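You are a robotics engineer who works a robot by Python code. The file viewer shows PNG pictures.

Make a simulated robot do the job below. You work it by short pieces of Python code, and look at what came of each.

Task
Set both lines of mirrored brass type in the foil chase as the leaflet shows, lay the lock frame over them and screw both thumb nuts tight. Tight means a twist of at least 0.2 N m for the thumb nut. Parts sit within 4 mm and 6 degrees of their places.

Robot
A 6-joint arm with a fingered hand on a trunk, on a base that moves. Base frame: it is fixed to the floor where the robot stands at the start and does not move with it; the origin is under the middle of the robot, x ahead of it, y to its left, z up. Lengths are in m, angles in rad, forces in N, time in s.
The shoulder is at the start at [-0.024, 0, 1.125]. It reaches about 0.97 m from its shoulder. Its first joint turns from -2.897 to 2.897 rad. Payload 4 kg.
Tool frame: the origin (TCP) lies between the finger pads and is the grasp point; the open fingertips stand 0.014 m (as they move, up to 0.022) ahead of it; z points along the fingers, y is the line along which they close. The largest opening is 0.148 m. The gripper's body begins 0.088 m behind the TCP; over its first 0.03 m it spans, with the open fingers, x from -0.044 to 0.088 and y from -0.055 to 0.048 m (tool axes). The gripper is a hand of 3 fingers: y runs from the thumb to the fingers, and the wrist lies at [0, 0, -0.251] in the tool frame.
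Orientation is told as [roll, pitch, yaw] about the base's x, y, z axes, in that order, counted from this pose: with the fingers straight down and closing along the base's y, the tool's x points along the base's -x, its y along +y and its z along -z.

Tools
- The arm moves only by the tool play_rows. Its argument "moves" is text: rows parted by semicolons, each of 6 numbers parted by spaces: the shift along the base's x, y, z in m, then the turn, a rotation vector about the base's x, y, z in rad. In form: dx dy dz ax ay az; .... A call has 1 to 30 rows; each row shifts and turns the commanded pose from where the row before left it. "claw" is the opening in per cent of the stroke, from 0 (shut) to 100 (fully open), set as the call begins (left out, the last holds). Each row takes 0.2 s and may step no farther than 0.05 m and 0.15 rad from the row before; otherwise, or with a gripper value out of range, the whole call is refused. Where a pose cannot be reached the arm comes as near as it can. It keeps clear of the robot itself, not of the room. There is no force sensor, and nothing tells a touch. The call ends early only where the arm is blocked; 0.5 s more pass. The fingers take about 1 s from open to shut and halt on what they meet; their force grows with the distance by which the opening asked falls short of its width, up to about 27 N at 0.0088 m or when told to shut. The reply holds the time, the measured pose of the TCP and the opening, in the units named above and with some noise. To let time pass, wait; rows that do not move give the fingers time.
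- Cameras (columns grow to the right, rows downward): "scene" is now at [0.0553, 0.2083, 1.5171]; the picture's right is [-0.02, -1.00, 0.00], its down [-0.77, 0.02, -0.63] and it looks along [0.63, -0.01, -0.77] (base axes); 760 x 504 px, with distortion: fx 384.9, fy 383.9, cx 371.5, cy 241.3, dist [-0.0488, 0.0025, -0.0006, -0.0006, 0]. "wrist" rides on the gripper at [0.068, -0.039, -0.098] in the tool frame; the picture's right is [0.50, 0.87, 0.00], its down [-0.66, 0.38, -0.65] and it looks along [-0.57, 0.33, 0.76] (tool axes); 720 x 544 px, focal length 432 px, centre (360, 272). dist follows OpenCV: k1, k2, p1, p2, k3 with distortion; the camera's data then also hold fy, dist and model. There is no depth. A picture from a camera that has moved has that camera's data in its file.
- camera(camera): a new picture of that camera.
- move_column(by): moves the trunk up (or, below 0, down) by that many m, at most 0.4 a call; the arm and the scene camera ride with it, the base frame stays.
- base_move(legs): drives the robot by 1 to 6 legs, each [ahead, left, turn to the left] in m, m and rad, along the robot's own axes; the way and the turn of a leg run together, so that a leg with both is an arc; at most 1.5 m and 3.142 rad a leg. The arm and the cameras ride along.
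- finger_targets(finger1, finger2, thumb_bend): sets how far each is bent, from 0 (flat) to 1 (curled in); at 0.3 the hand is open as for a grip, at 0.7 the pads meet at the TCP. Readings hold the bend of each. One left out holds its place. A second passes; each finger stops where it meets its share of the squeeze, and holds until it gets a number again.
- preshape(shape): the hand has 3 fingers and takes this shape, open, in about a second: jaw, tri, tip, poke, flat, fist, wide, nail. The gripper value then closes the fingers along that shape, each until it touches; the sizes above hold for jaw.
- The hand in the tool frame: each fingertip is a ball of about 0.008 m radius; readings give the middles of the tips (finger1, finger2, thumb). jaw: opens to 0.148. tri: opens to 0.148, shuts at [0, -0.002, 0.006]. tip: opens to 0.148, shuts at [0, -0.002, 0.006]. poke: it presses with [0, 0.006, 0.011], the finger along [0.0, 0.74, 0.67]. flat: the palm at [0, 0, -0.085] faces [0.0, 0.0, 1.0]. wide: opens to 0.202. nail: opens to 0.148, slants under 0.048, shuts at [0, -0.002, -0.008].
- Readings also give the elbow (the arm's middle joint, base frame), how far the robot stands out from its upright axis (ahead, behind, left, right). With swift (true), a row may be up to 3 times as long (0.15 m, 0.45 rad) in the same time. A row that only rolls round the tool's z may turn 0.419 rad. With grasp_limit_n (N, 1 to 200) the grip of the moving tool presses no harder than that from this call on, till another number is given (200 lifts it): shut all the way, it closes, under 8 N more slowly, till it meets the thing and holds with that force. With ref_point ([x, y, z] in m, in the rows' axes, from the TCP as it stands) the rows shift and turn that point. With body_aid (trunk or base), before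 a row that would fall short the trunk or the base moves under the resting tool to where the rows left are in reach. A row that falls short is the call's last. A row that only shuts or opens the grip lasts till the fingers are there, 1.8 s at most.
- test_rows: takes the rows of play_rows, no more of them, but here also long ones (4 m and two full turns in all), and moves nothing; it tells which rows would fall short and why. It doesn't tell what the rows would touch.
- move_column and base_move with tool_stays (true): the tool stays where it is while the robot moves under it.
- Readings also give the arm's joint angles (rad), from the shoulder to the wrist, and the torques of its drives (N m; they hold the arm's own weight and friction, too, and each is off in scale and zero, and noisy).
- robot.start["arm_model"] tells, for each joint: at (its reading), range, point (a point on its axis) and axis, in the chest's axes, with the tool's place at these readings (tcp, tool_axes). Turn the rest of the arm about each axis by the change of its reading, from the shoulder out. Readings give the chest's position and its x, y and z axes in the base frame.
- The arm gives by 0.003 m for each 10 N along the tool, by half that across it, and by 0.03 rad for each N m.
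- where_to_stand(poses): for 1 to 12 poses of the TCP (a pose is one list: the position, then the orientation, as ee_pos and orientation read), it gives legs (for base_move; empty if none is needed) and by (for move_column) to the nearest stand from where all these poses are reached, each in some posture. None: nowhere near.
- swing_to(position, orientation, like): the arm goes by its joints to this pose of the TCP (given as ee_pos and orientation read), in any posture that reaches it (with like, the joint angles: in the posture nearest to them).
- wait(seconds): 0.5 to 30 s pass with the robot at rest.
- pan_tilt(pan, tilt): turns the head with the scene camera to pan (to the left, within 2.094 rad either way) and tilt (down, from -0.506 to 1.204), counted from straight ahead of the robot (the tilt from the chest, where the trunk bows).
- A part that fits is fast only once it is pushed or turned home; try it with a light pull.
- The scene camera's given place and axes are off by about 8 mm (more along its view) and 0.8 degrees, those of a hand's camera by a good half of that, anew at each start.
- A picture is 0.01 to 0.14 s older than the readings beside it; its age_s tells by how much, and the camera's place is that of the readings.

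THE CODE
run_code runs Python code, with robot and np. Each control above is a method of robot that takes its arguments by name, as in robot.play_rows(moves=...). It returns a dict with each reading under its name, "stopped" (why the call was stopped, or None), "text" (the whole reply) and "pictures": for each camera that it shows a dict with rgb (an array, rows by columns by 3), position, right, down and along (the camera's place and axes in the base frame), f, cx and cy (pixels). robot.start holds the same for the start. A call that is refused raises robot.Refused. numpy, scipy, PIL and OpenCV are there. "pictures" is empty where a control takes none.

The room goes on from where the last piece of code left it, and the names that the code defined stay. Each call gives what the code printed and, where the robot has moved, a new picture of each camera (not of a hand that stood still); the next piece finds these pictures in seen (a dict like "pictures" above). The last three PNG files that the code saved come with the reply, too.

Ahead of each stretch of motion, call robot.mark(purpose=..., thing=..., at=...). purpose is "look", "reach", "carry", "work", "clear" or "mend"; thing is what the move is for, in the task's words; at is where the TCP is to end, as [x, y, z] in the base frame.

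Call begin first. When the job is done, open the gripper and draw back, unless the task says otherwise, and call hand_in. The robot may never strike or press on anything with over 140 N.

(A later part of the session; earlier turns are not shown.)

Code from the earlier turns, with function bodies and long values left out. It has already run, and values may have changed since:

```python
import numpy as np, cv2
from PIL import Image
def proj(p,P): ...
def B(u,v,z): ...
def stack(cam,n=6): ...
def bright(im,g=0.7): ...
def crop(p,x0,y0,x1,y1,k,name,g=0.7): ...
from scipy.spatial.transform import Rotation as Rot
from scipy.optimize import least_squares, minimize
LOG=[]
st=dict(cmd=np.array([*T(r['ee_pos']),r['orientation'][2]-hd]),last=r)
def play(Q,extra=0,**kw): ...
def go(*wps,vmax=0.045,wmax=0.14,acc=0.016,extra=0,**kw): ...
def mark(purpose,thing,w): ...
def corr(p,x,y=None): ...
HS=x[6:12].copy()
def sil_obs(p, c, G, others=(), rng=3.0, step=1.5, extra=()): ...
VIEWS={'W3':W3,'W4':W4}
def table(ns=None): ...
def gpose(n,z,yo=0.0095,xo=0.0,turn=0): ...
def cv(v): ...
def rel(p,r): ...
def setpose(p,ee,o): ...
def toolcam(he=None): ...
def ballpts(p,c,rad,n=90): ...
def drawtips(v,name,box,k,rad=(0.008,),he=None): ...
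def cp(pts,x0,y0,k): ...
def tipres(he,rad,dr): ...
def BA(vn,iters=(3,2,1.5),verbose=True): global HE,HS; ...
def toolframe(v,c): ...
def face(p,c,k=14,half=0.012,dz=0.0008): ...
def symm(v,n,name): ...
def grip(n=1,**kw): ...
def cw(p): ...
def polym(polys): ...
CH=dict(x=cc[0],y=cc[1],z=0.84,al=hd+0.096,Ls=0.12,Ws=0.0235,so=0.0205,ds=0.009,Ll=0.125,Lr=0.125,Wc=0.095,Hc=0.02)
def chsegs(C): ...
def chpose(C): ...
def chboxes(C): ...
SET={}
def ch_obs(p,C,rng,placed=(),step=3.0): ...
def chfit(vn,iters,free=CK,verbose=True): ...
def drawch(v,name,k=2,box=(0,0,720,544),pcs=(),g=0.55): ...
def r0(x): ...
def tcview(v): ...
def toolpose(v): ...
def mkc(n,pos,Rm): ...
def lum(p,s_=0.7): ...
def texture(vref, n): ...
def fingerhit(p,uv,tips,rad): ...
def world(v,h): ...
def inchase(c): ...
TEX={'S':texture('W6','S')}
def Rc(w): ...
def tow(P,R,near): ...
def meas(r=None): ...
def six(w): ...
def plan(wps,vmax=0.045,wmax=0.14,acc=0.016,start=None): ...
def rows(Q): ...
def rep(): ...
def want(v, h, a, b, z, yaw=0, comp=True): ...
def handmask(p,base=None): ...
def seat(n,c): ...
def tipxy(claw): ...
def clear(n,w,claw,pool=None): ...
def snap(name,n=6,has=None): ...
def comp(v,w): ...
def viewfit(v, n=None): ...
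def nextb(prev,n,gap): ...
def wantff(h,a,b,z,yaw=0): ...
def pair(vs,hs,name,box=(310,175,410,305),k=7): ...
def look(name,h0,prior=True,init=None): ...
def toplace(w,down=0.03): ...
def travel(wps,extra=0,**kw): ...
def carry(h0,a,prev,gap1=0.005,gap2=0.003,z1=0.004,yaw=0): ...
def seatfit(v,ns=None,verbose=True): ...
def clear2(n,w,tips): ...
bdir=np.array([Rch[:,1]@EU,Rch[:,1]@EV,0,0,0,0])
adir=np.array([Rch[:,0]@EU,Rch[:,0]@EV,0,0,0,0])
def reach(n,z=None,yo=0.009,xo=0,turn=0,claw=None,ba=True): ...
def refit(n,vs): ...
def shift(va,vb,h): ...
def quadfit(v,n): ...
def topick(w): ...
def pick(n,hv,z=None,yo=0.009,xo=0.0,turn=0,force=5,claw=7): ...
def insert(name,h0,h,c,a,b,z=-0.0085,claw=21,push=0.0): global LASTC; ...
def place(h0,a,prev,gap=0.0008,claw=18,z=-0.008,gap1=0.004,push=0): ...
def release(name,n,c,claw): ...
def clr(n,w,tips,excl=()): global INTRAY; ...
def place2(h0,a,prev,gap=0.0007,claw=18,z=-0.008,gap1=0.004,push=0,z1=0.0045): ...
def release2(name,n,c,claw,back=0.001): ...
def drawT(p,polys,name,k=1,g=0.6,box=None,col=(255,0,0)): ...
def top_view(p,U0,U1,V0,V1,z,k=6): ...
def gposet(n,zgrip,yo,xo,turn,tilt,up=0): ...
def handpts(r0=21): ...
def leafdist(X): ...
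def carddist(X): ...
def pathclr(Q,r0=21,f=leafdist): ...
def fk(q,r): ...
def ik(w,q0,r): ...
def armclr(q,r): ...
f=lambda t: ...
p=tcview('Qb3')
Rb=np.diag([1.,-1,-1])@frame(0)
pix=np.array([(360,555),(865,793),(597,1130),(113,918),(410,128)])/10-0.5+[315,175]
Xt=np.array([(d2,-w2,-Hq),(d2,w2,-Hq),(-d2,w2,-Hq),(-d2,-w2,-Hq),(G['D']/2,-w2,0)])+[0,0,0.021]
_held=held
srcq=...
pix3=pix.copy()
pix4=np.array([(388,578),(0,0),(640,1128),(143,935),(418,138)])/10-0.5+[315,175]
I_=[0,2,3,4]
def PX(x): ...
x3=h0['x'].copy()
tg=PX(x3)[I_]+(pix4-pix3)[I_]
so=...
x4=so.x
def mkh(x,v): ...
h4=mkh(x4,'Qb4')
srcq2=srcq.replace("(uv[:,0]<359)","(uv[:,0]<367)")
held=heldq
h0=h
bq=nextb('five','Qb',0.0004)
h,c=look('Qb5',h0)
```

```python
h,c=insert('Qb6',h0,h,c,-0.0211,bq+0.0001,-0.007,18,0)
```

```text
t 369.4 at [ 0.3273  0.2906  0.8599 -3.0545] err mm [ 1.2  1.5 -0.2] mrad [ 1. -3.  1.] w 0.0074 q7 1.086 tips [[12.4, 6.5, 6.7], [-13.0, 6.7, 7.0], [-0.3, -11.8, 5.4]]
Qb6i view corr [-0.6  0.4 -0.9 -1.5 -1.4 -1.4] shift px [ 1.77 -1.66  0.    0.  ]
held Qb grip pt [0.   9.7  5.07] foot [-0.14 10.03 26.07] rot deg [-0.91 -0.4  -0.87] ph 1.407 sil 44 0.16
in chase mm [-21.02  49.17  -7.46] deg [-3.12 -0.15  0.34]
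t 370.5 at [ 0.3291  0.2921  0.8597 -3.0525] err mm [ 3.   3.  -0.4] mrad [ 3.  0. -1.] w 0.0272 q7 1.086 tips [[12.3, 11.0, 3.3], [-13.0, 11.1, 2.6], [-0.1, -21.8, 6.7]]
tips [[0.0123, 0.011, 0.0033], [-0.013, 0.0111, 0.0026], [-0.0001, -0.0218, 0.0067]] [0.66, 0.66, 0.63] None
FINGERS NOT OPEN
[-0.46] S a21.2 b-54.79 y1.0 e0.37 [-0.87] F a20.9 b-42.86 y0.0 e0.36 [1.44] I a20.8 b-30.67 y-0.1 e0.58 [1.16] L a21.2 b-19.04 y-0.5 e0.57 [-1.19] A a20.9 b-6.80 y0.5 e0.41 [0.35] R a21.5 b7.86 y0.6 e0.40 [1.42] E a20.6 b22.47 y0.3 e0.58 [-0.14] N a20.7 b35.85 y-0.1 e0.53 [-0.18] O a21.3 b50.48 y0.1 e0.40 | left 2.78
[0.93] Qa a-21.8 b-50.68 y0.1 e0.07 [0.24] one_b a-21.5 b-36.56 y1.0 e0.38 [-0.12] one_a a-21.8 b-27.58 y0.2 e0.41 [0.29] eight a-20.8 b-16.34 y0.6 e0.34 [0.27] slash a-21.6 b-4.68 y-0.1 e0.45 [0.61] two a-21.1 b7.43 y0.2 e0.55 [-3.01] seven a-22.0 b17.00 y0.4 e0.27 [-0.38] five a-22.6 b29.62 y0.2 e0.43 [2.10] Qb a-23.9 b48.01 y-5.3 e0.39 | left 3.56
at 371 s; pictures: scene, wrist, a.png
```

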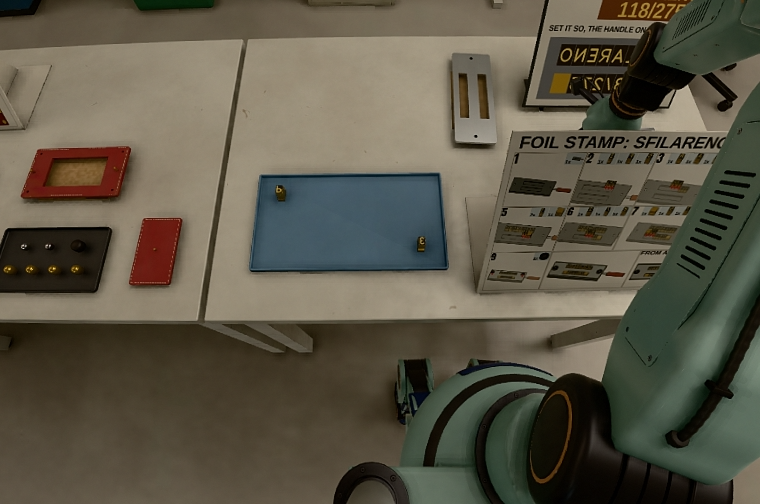

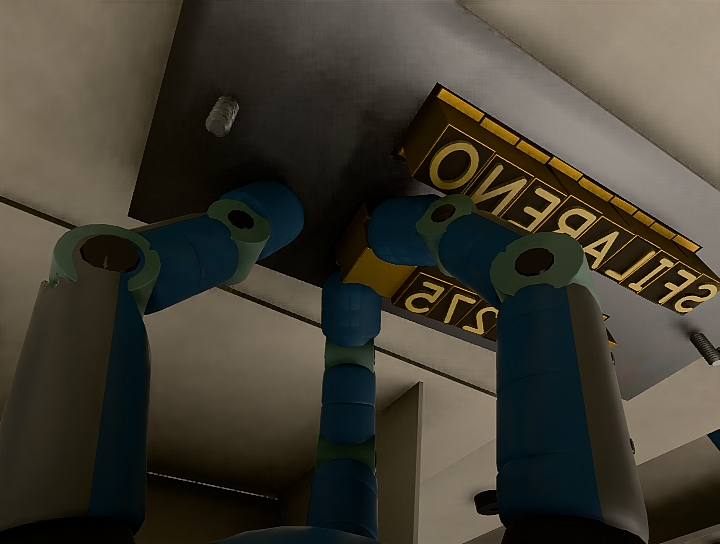

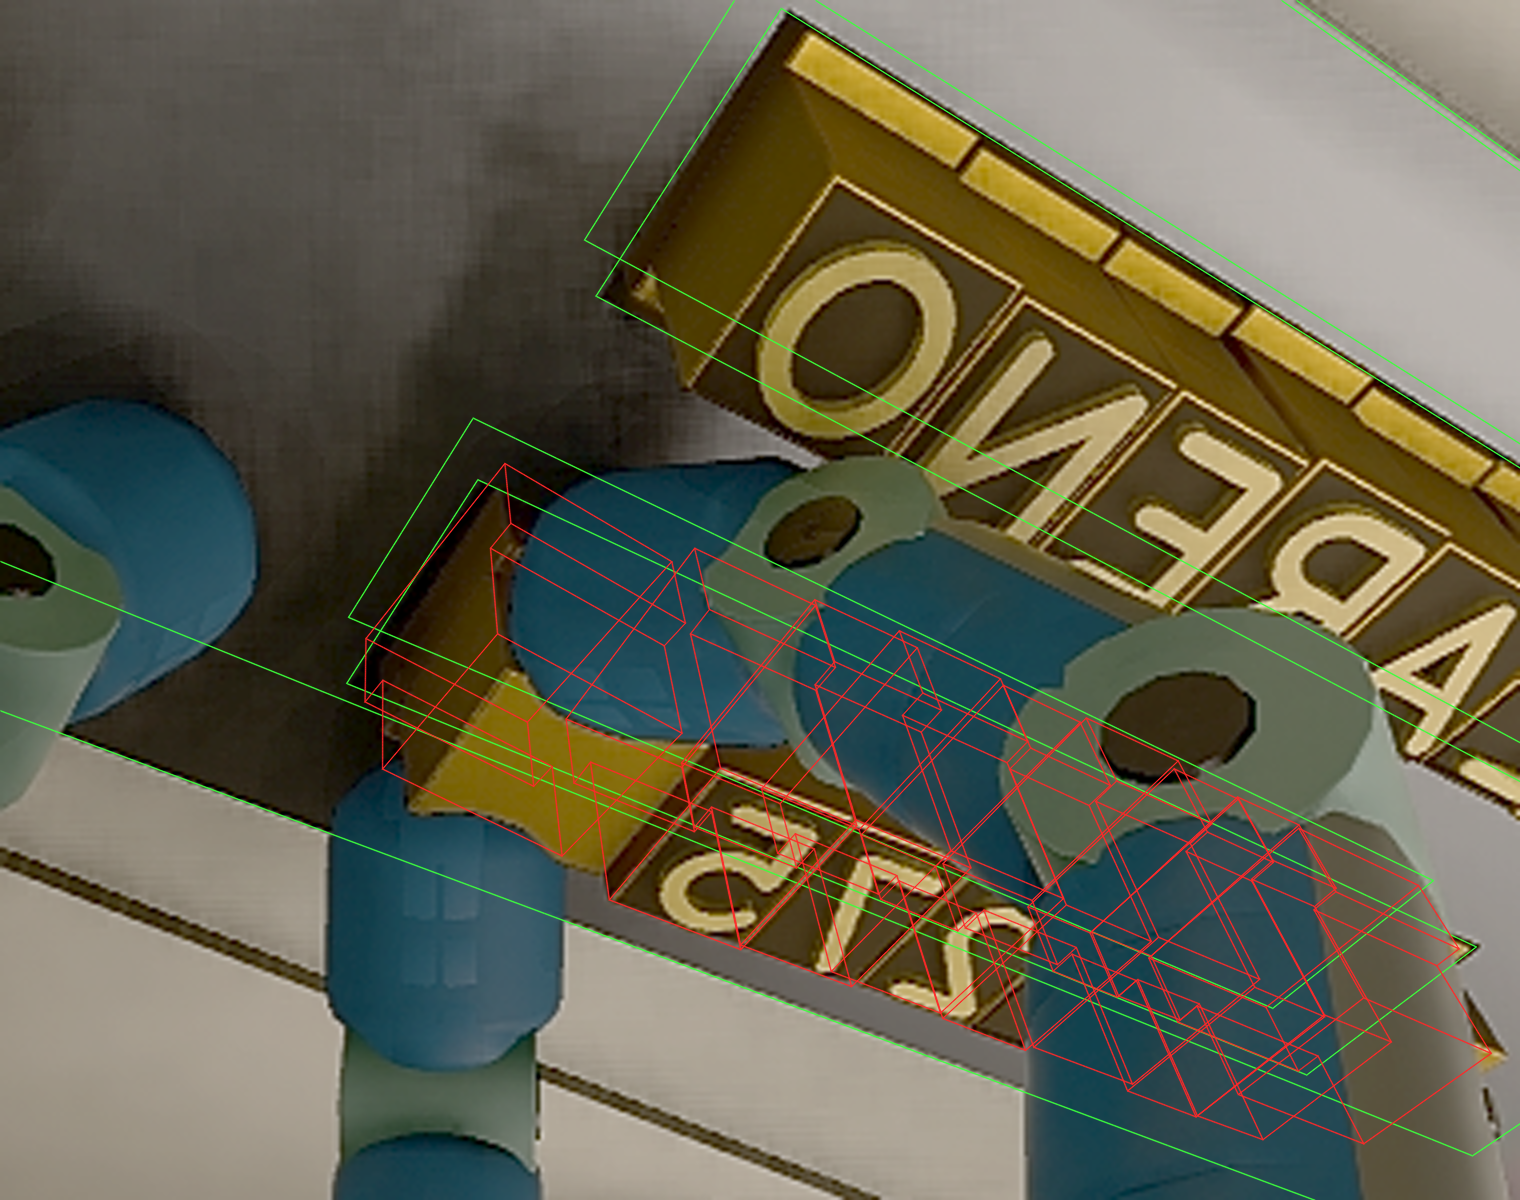

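```python
print(np.round(VIEWS['Qb6r']['y']*1000,1))
w=st['cmd']+bdir*0.004; mark('mend','quad',w); go(w,acc=0.004,extra=1)
def look2(name):
    p=snap(name,has=[]); p['mask']=handmask(p); p['sig']=(0.001,0.002); p['placed']=list(SET.values()); chfit([name],(6,2.5,1.5),free=[],verbose=False); print(name,'view corr',np.round(p['y']*1000,1))
SET['Qb'].update(a=-0.0211,b=0.0502); cp_,Rch=chpose(CH); P=cp_+Rch@[-0.0211,0.0502,-CH['ds']]; SET['Qb'].update(x=P[0],y=P[1],al=CH['al'])
for k,b_ in(('five',0.0336),('seven',0.0205)): P=cp_+Rch@[-0.0215,b_,-CH['ds']]; SET[k].update(x=P[0],y=P[1],a=-0.0215,b=b_,al=CH['al'])
look2('Qb7'); seatfit('Qb7'); drawch('Qb7','a.png',4,(240,80,620,380),[d for d in SET.values() if d['a']<0])
```

```text
[-1.5  1.6 -0.5 -3.6 -5.8 -3.7]
t 371.6 at [ 0.3316  0.2896  0.8592 -3.0516] err mm [ 1.5  0.9 -0.9] mrad [ 4. -4.  0.] w 0.0257 q7 1.094 tips [[12.3, 13.5, 5.6], [-13.7, 12.4, 5.0], [-0.1, -21.8, 6.7]]
Qb7 view corr [-0.5 -0.1 -0.  -1.3 -1.7 -3.9]
[-0.46] S a21.2 b-54.79 y1.0 e0.37 [-0.11] F a20.7 b-42.10 y0.1 e0.36 [0.67] I a20.8 b-30.67 y-0.1 e0.59 [1.16] L a21.2 b-19.04 y-0.5 e0.57 [-0.43] A a20.7 b-6.05 y0.6 e0.46 [0.34] R a21.2 b8.61 y0.6 e0.42 [0.24] E a20.4 b22.03 y0.6 e0.40 [0.07] N a20.5 b35.61 y0.0 e0.49 [0.65] O a21.1 b51.07 y0.8 e0.40 | left 2.19
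[0.93] Qa a-21.8 b-50.68 y0.1 e0.07 [0.24] one_b a-21.5 b-36.56 y1.0 e0.38 [-0.12] one_a a-21.8 b-27.58 y0.2 e0.41 [0.29] eight a-20.8 b-16.34 y0.6 e0.34 [0.27] slash a-21.6 b-4.68 y-0.1 e0.45 [0.61] two a-21.1 b7.43 y0.2 e0.50 [-1.72] seven a-21.9 b18.29 y0.5 e0.26 [0.09] five a-21.8 b31.39 y0.0 e0.38 [2.53] Qb a-21.1 b50.20 y0.0 e0.39 | left 1.38
at 372 s; pictures: scene, wrist, a.png
```

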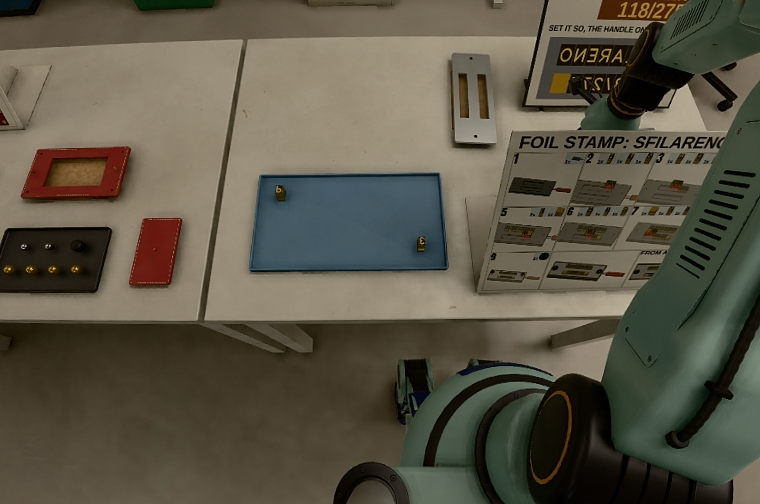

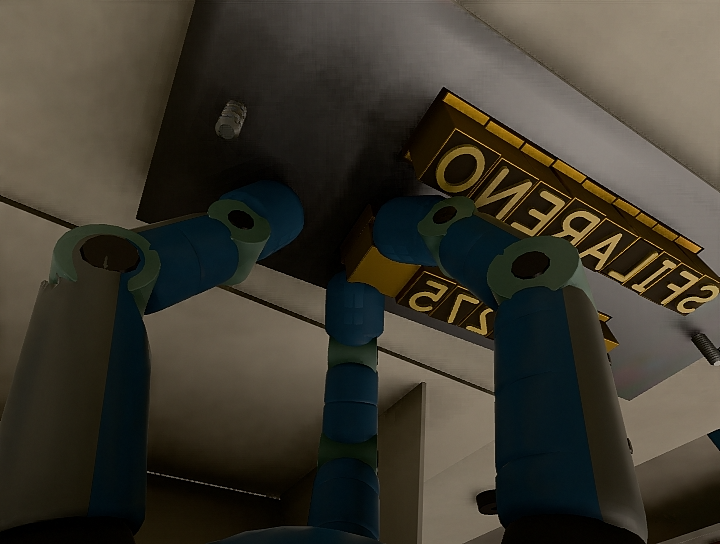

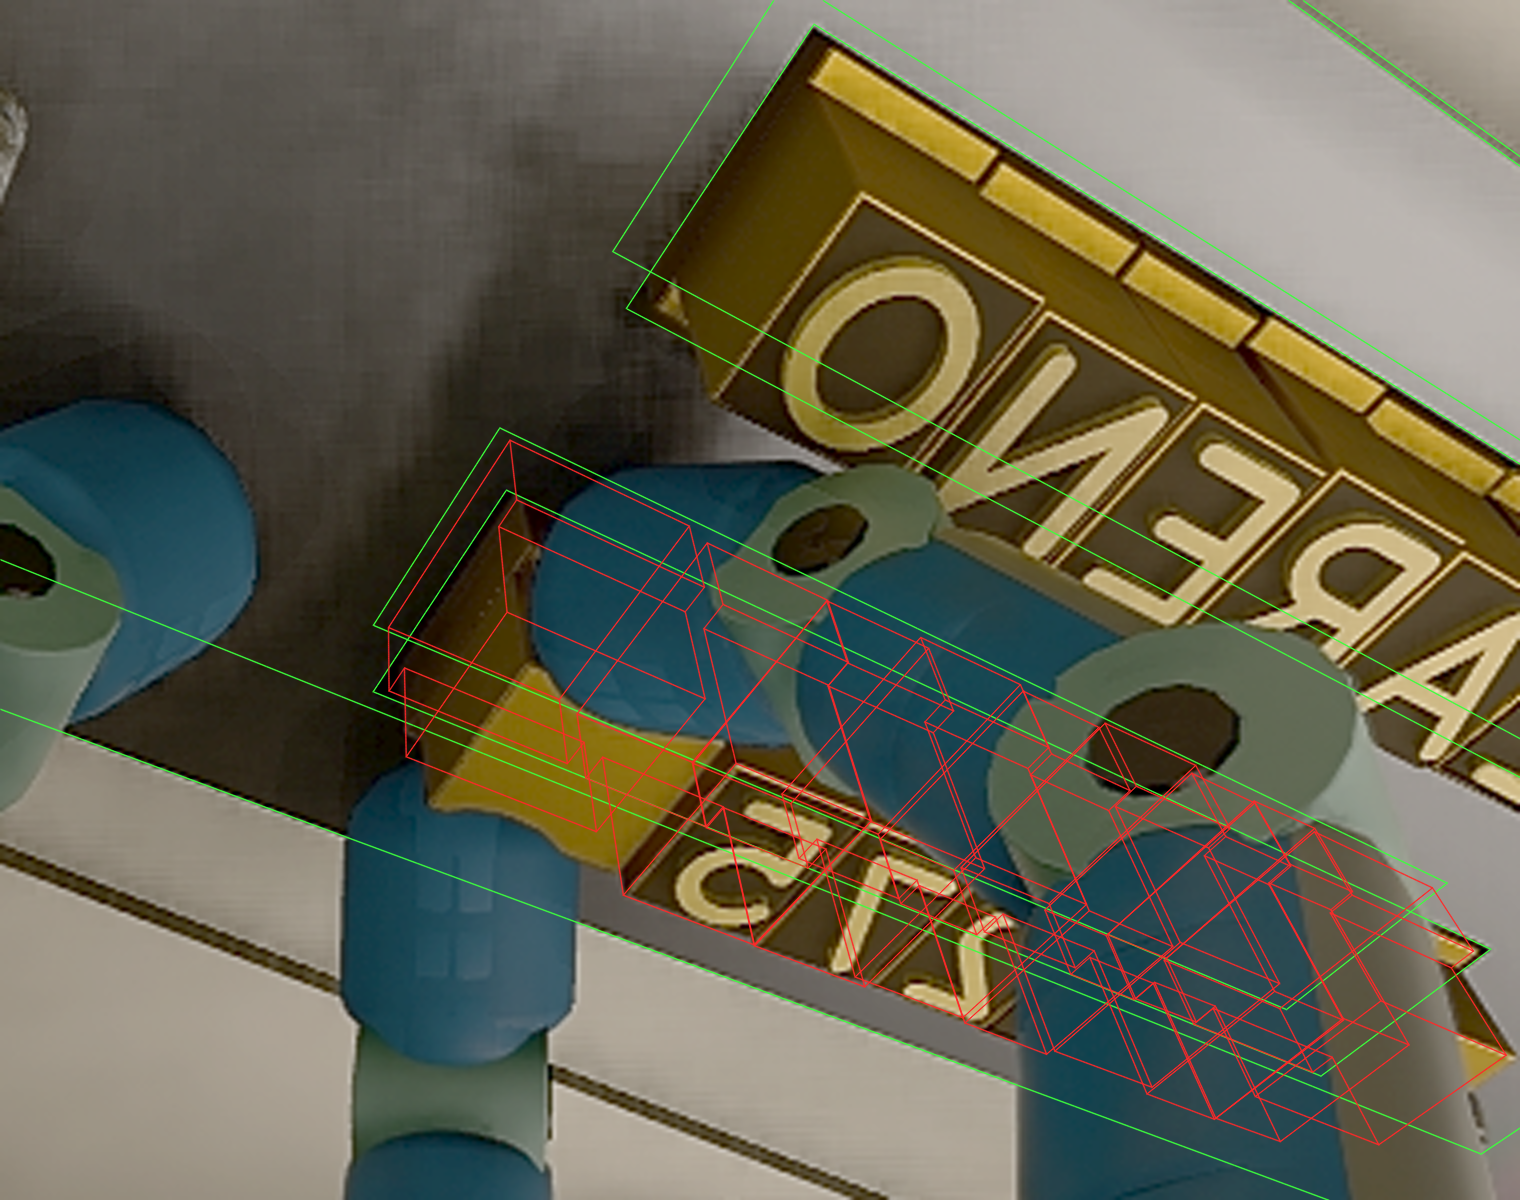

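```python
for k,v in VIEWS.items():
    if k.startswith('L') and 'read' in v: r=v['read']; print(k,r['clock'],r['width'],np.round(np.array(r['fingertips'])*1000,1).tolist(),r['bend'],np.round(v['cmd'],4))
t0=VIEWS['L3']['read']['clock']
for w_,r in LOG:
    if t0<r['clock']<t0+30: print(r['clock'],r['width'],np.round(np.array(r['fingertips'])*1000,1).tolist(),np.round(w_[:4],4))
print(st['last']['text'])
```

```text
L1 73.5 0.0305 [[18.5, 12.1, 5.2], [-20.1, 12.0, 5.8], [1.1, -23.0, 5.6]] [0.62, 0.62, 0.62] [ 0.6924  0.1143  0.8745 -0.2003  0.      0.    ]
L2 76.3 0.0169 [[18.5, 12.1, 5.2], [-20.1, 12.0, 5.8], [0.3, -14.6, 6.1]] [0.62, 0.62, 0.67] [ 0.6923  0.1151  0.8514 -0.1978 -0.0007 -0.0006]
L3 77.4 0.0134 [[14.7, 6.9, 5.7], [-14.9, 7.0, 7.0], [0.5, -13.4, 4.5]] [0.65, 0.65, 0.67] [ 0.6923  0.1151  0.8514 -0.1978 -0.0007 -0.0006]
L3b 77.4 0.0134 [[14.7, 6.9, 5.7], [-14.9, 7.0, 7.0], [0.5, -13.4, 4.5]] [0.65, 0.65, 0.67] [ 0.6923  0.1151  0.8514 -0.1978 -0.0007 -0.0006]
L4 83.2 0.0124 [[12.5, 7.9, 5.6], [-13.8, 7.3, 6.4], [0.4, -14.5, 6.1]] [0.66, 0.66, 0.67] [ 0.2616  0.3388  0.8724 -3.0472 -0.0037  0.0012]
L5 83.8 0.0124 [[12.5, 7.9, 5.6], [-13.0, 7.2, 6.0], [0.4, -14.5, 6.1]] [0.66, 0.66, 0.67] [ 0.2605  0.3385  0.87   -3.0506  0.0017 -0.0035]
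L5b 83.8 0.0124 [[12.5, 7.9, 5.6], [-13.0, 7.2, 6.0], [0.4, -14.5, 6.1]] [0.66, 0.66, 0.67] [ 0.2605  0.3385  0.87   -3.0506  0.0017 -0.0035]
L6i 85.1 0.0128 [[12.5, 7.9, 5.6], [-13.0, 7.2, 6.0], [0.4, -14.5, 6.1]] [0.66, 0.66, 0.67] [ 0.2598  0.3385  0.8604 -3.0506  0.0017 -0.0035]
L6r 86.2 0.0333 [[14.0, 11.8, 2.1], [-13.4, 11.8, 2.3], [0.7, -24.0, 6.6]] [0.66, 0.66, 0.61] [ 0.2598  0.3385  0.8604 -3.0506  0.0017 -0.0035]
L7 86.7 0.0288 [[15.1, 11.3, 5.0], [-13.9, 12.0, 3.7], [0.7, -24.0, 6.6]] [0.65, 0.65, 0.61] [ 0.2598  0.3385  0.8604 -3.0506  0.0017 -0.0035]
L8 87.9 0.031 [[20.1, 12.6, 6.6], [-18.8, 10.8, 5.9], [0.7, -24.0, 6.6]] [0.62, 0.62, 0.61] [ 0.2642  0.338   0.8604 -3.0506  0.0017 -0.0035]
L9 88.7 0.0504 [[28.9, 17.0, 6.2], [-27.6, 15.5, 5.7], [0.5, -33.4, 5.5]] [0.56, 0.57, 0.56] [ 0.2642  0.338   0.8604 -3.0506  0.0017 -0.0035]
83.2 0.0124 [[12.5, 7.9, 5.6], [-13.8, 7.3, 6.4], [0.4, -14.5, 6.1]] [ 0.2616  0.3388  0.8724 -3.0472]
83.8 0.0124 [[12.5, 7.9, 5.6], [-13.0, 7.2, 6.0], [0.4, -14.5, 6.1]] [ 0.2605  0.3385  0.87   -3.0506]
85.1 0.0128 [[12.5, 7.9, 5.6], [-13.0, 7.2, 6.0], [0.4, -14.5, 6.1]] [ 0.2598  0.3385  0.8604 -3.0506]
87.9 0.031 [[20.1, 12.6, 6.6], [-18.8, 10.8, 5.9], [0.7, -24.0, 6.6]] [ 0.2642  0.338   0.8604 -3.0506]
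94.5 0.0307 [[20.4, 12.4, 6.3], [-19.6, 12.0, 5.7], [-1.1, -22.0, 5.8]] [0.671  0.1658 0.8751 0.1202]
95.8 0.0307 [[20.4, 12.4, 6.3], [-19.6, 12.0, 5.7], [-1.1, -22.0, 5.8]] [0.6709 0.1665 0.8516 0.1177]
103.2 0.0153 [[14.0, 4.4, 5.7], [-14.8, 5.8, 6.3], [-0.4, -11.5, 4.4]] [ 0.2743  0.3381  0.8727 -3.089 ]
103.8 0.0153 [[14.0, 4.4, 5.7], [-14.8, 5.8, 6.3], [-0.4, -11.5, 4.4]] [ 0.2714  0.3396  0.8696 -3.0847]
105.0 0.0153 [[14.0, 4.4, 5.7], [-14.8, 5.8, 6.3], [-0.4, -11.5, 4.4]] [ 0.2712  0.3394  0.8599 -3.0847]
clock: 371.6
ee_pos: [0.7549, 0.0597, 0.8592]
orientation: [0.039, 0.009, 2.114]
width: 0.0257
shape: jaw
bend: [0.65, 0.65, 0.63]
fingertips: [[0.0123, 0.0135, 0.0056], [-0.0137, 0.0124, 0.005], [-0.0001, -0.0218, 0.0067]]
joint angles: [0.363, 0.641, 0.0, 1.758, 0.03, 0.595, 1.094]
joint torques: [2.73, -20.93, 0.37, -6.66, -0.38, -0.15, 0.12]
elbow: [0.7537, 0.2981, 1.3676]
joints allow a turn about the tool's z of: [1.92, -4.014]
trunk travel left (down, up): [-0.275, 0.042]
robot x, y, heading: [0.7286, 0.5598, -1.125]
stands out: [0.552, 0.278, 0.335, 0.26]
chest position: [0.7056, 0.6086, 1.1304]
chest axes: [[0.4288, -0.8937, -0.1322], [0.9016, 0.4326, -0.0002], [0.0573, -0.1191, 0.9912]]
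head pan, tilt: [0.0, 1.199]
at 372 s; pictures: none, as the robot has not moved
```

```python
c0=st['cmd'].copy(); w=c0+bdir*0.002-adir*0.0015; mark('mend','quad',w)
play(np.array([c0,c0+bdir*0.0015-adir*0.0005,w,w,w]),claw=23); rep()
look2('Qb8'); seatfit('Qb8'); drawch('Qb8','a.png',4,(240,80,620,380),[d for d in SET.values() if d['a']<0])
```

```text
t 373.1 at [ 0.3318  0.2893  0.8591 -3.0516] err mm [-0.1  2.3 -1. ] mrad [ 4. -4.  0.] w 0.0328 q7 1.096 tips [[16.0, 13.0, 4.3], [-15.8, 13.9, 3.5], [-0.2, -24.9, 5.2]]
Qb8 view corr [-0.2  0.9  0.5 -2.9 -3.3 -2.4]
[-0.46] S a21.2 b-54.79 y1.0 e0.37 [-0.34] F a20.7 b-42.33 y0.2 e0.36 [0.90] I a20.8 b-30.67 y-0.1 e0.59 [1.16] L a21.2 b-19.04 y-0.5 e0.57 [-0.64] A a20.6 b-6.26 y0.6 e0.44 [0.54] R a21.2 b8.61 y0.6 e0.42 [0.24] E a20.4 b22.03 y0.6 e0.63 [0.07] N a20.5 b35.61 y0.0 e0.57 [0.52] O a20.9 b50.94 y0.2 e0.45 | left 2.32
[0.93] Qa a-21.8 b-50.68 y0.1 e0.07 [0.24] one_b a-21.5 b-36.56 y1.0 e0.38 [-0.12] one_a a-21.8 b-27.58 y0.2 e0.41 [0.29] eight a-20.8 b-16.34 y0.6 e0.34 [0.27] slash a-21.6 b-4.68 y-0.1 e0.45 [-0.54] two a-21.4 b6.29 y0.1 e0.39 [0.45] seven a-21.9 b19.32 y0.6 e0.27 [0.10] five a-21.8 b32.43 y-0.5 e0.41 [1.49] Qb a-21.1 b50.20 y0.0 e0.39 | left 1.38
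at 373 s; pictures: scene, wrist, a.png
```

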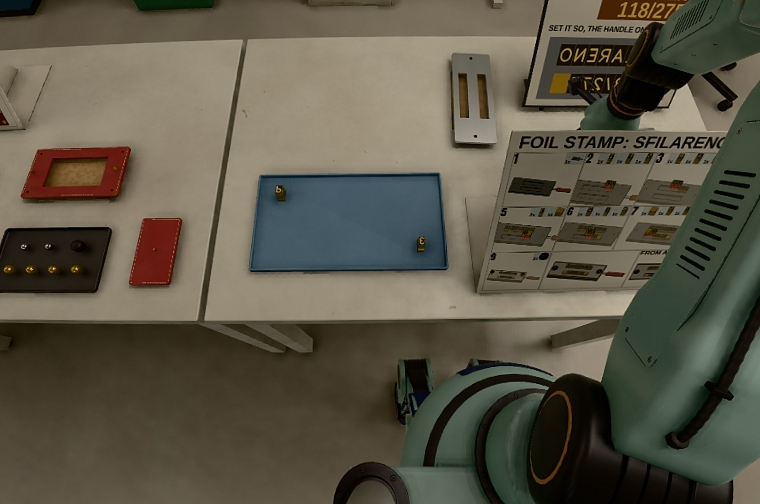

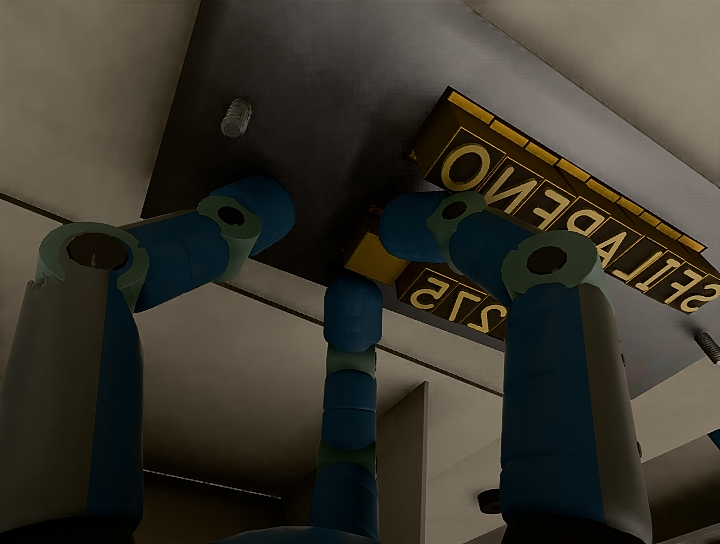

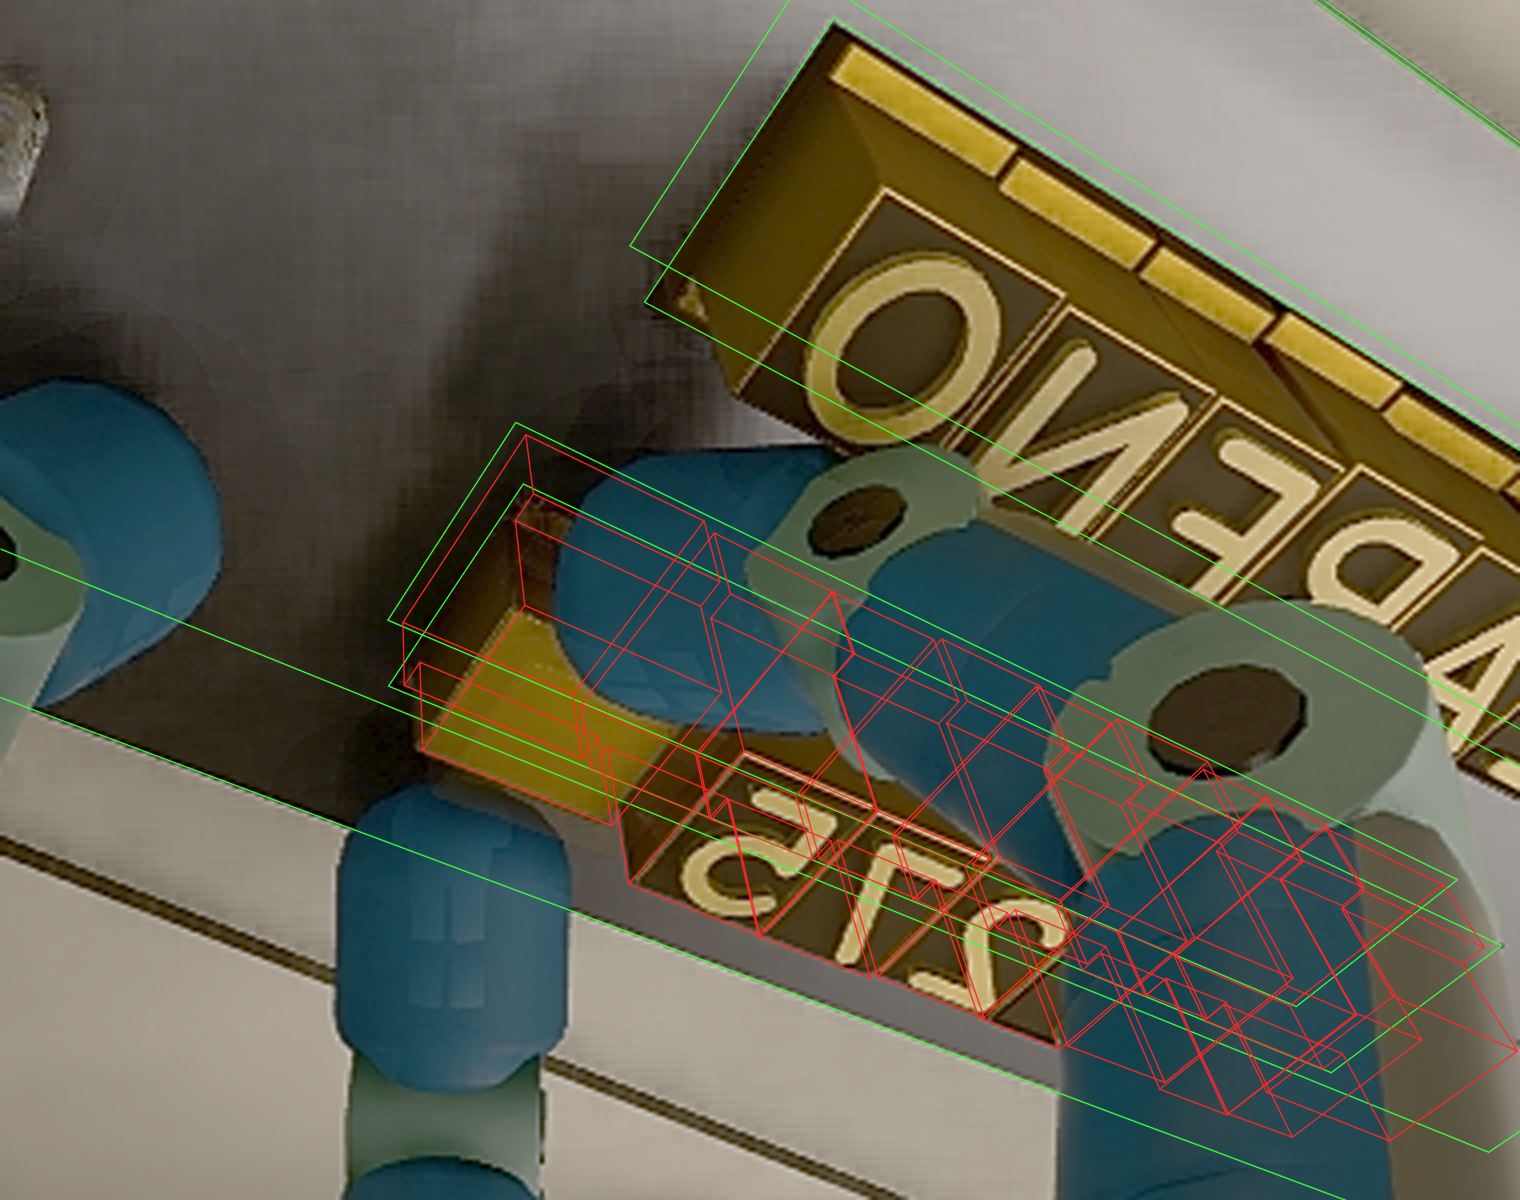

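```python
held=_held
P=B(0.535,0.50,0.84); L=[]
for k,v in VIEWS.items():
    try:
        p=cv(k) if v['rgb'].shape[1]==720 else None
        if p is None: continue
        X=np.array([B(0.535,vv,0.84) for vv in(0.39,0.45,0.5,0.55,0.62)]); uv=proj(p,X); ok=(uv[:,0]>0)&(uv[:,0]<720)&(uv[:,1]>0)&(uv[:,1]<544)&((X-p['position'])@p['along']>0)
        if ok.sum()>=2: L.append((k,int(ok.sum()),round(float(np.linalg.norm(P-p['position'])),2)))
    except Exception as e: pass
print(L); print([k for k,v in VIEWS.items() if v['rgb'].shape[1]!=720])
S=stack('scene',8); Sc=corr(S,HS); VIEWS['SF']=S
crop(S,435,35,535,160,8,'b.png',0.7)
ks=[k for k,n_,d in sorted(L,key=lambda x:(-x[1],x[2]))][:6]; print(ks)
ims=[bright(VIEWS[k]['rgb'],0.6) for k in ks]
Image.fromarray(np.vstack([np.hstack(ims[:3]),np.hstack(ims[3:6])])).save('a.png')
```

```text
[('W3', 5, 0.58), ('W0', 5, 0.87), ('L1', 3, 0.51), ('R1', 4, 0.51), ('seven1', 3, 0.53), ('five1', 2, 0.49)]
[]
['W3', 'W0', 'R1', 'L1', 'seven1', 'five1']
at 373 s; pictures: b.png
```

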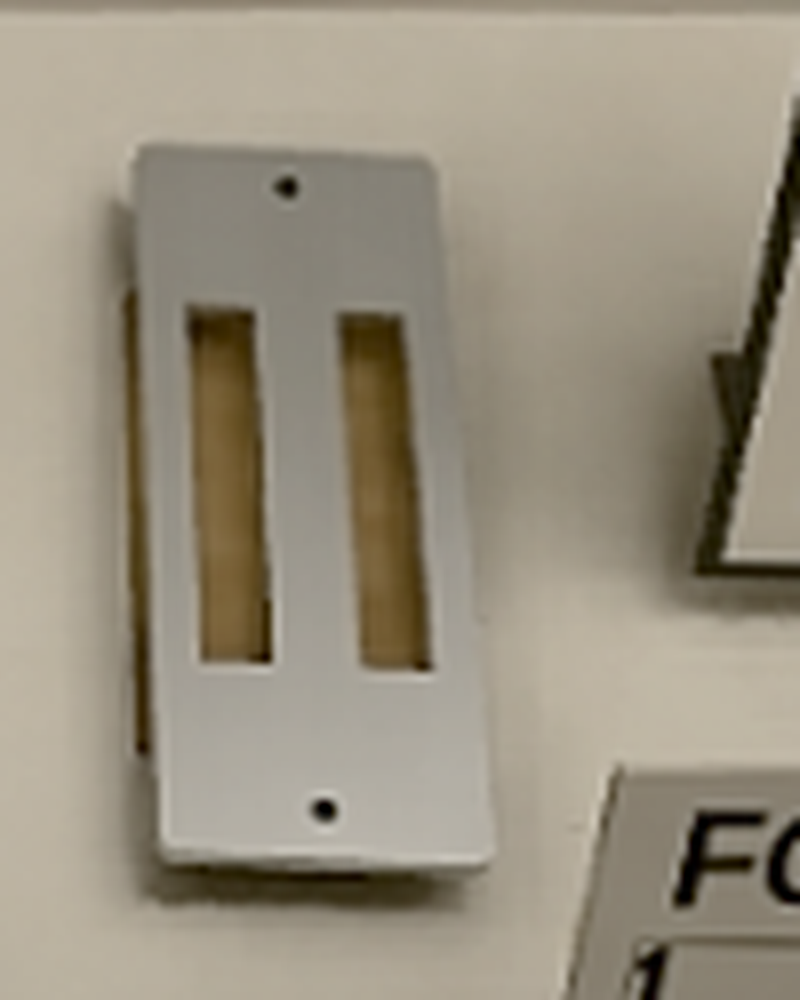

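```python
del VIEWS['SF']; SF=S
ims=[bright(VIEWS[k]['rgb'],0.6) for k in ['W3','R1','five1','five2']]
Image.fromarray(np.vstack([np.hstack(ims[:2]),np.hstack(ims[2:4])])).save('a.png')
ims=[bright(VIEWS[k]['rgb'],0.6) for k in ['E2','S3','seven2','L2']]
Image.fromarray(np.vstack([np.hstack(ims[:2]),np.hstack(ims[2:4])])).save('b.png')
```

```text
Traceback (most recent call last):
  File "code128", line 4, in <module>
    ims=[bright(VIEWS[k]['rgb'],0.6) for k in ['E2','S3','seven2','L2']]
                ~~~~~^^^
KeyError: 'S3'
at 373 s; pictures: a.png
```

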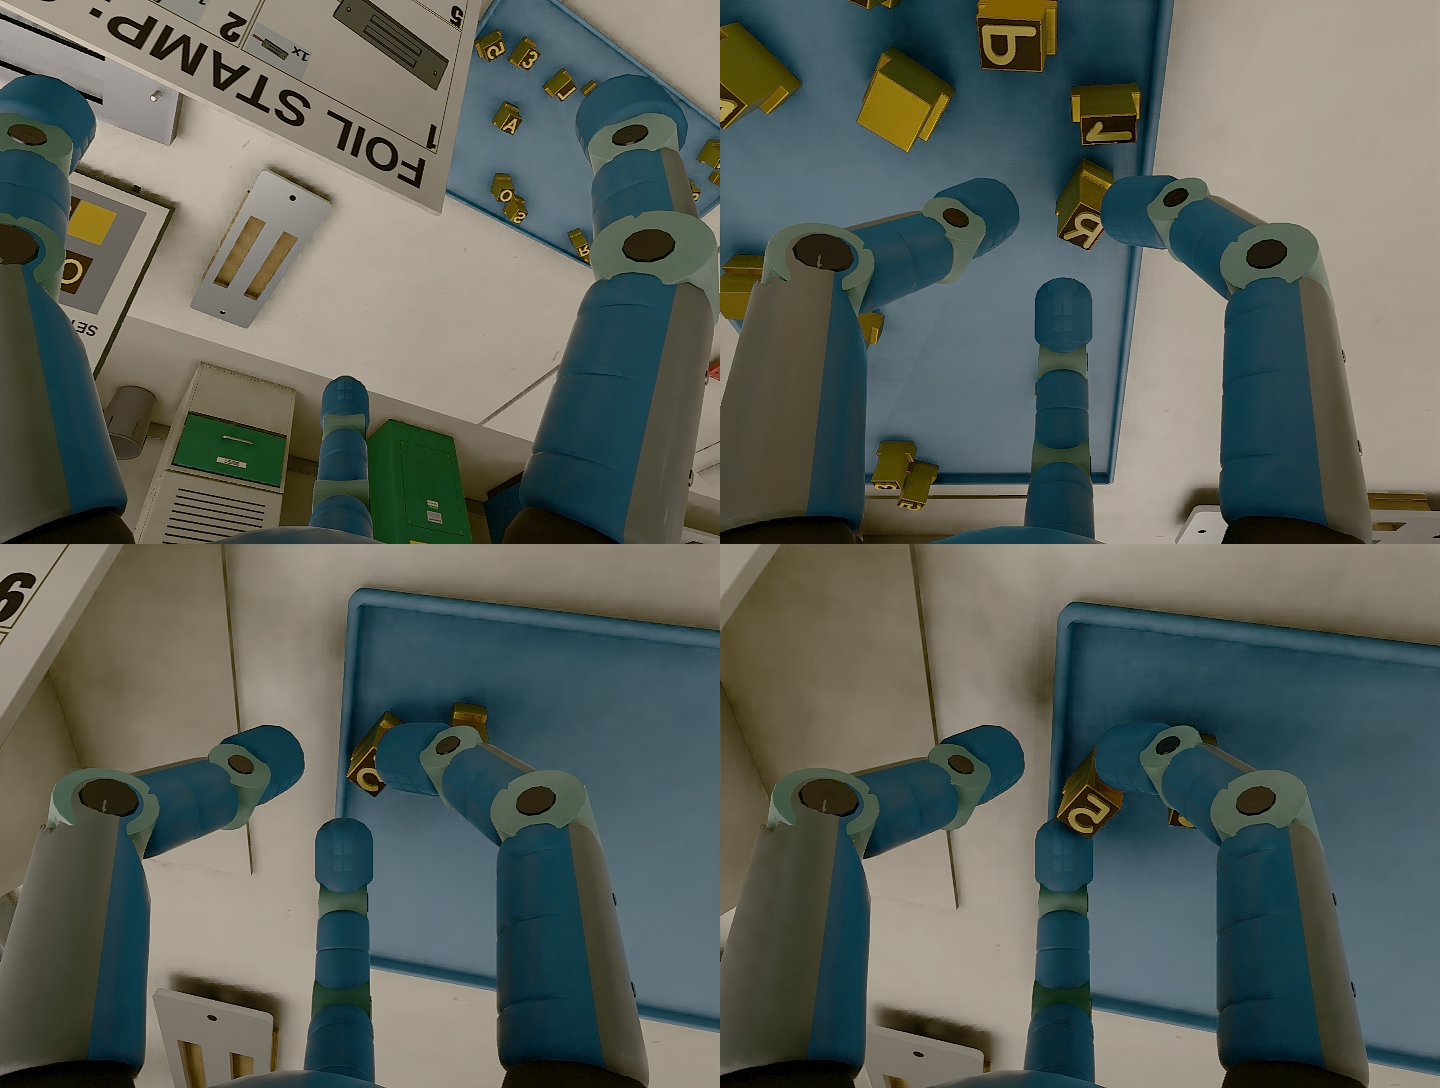

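```python
print(list(VIEWS))
crop(VIEWS['W3'],180,160,345,335,6,'a.png',0.7)
crop(VIEWS['five1'],140,425,300,544,8,'b.png',0.6)
crop(VIEWS['E1'],520,270,720,460,5,'c.png',0.6)
print(HS)
```

```text
['W3', 'W4', 'W5', 'W6', 'W7', 'W8', 'W0', 'W9', 'W10', 'W11', 'W12', 'F1', 'F2', 'F3', 'F4', 'F5', 'F6i', 'F6r', 'I1', 'I2', 'I3', 'I4', 'I5', 'I6i', 'I6r', 'L1', 'L2', 'L3', 'L3b', 'L4', 'L5', 'L5b', 'L6i', 'L6r', 'L7', 'L8', 'L9', 'A1', 'A2', 'A3', 'A4', 'A5', 'A6i', 'A6r', 'R1', 'R2', 'R3', 'R4', 'R5', 'R6i', 'R6r', 'E1', 'E2', 'E3', 'E4', 'E5', 'E6i', 'E6r', 'N1', 'N2', 'N3', 'N4', 'N5', 'N6i', 'N6r', 'O1', 'O2', 'O3', 'O4', 'O5', 'O6i', 'O6r', 'Qa1', 'Qa2', 'Qa3', 'Qa4', 'Qa5', 'Qa6i', 'Qa6r', 'one_b1', 'one_b2', 'one_b3', 'one_b4', 'one_b5', 'one_b6i', 'one_b6r', 'one_a1', 'one_a2', 'one_a3', 'one_a4', 'one_a5', 'one_a6i', 'one_a6r', 'eight1', 'eight2', 'eight3', 'eight4', 'eight5', 'eight6i', 'eight6r', 'slash1', 'slash2', 'slash3', 'slash4', 'slash5', 'slash6i', 'slash6r', 'two1', 'two2', 'two3', 'two4', 'two5', 'two6i', 'two6r', 'seven1', 'seven2', 'seven3', 'seven4', 'seven5', 'seven6i', 'seven6r', 'five1', 'five2', 'five3', 'five4', 'five5', 'five6i', 'five6r', 'Qb1', 'Qb2', 'Qb3', 'Qb4', 'Qb4b', 'Qb5', 'Qb6i', 'Qb6r', 'Qb7', 'Qb8']
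[-0.0017  0.0062  0.0053  0.0052 -0.0079 -0.0111]
at 373 s; pictures: a.png, b.png, c.png
```

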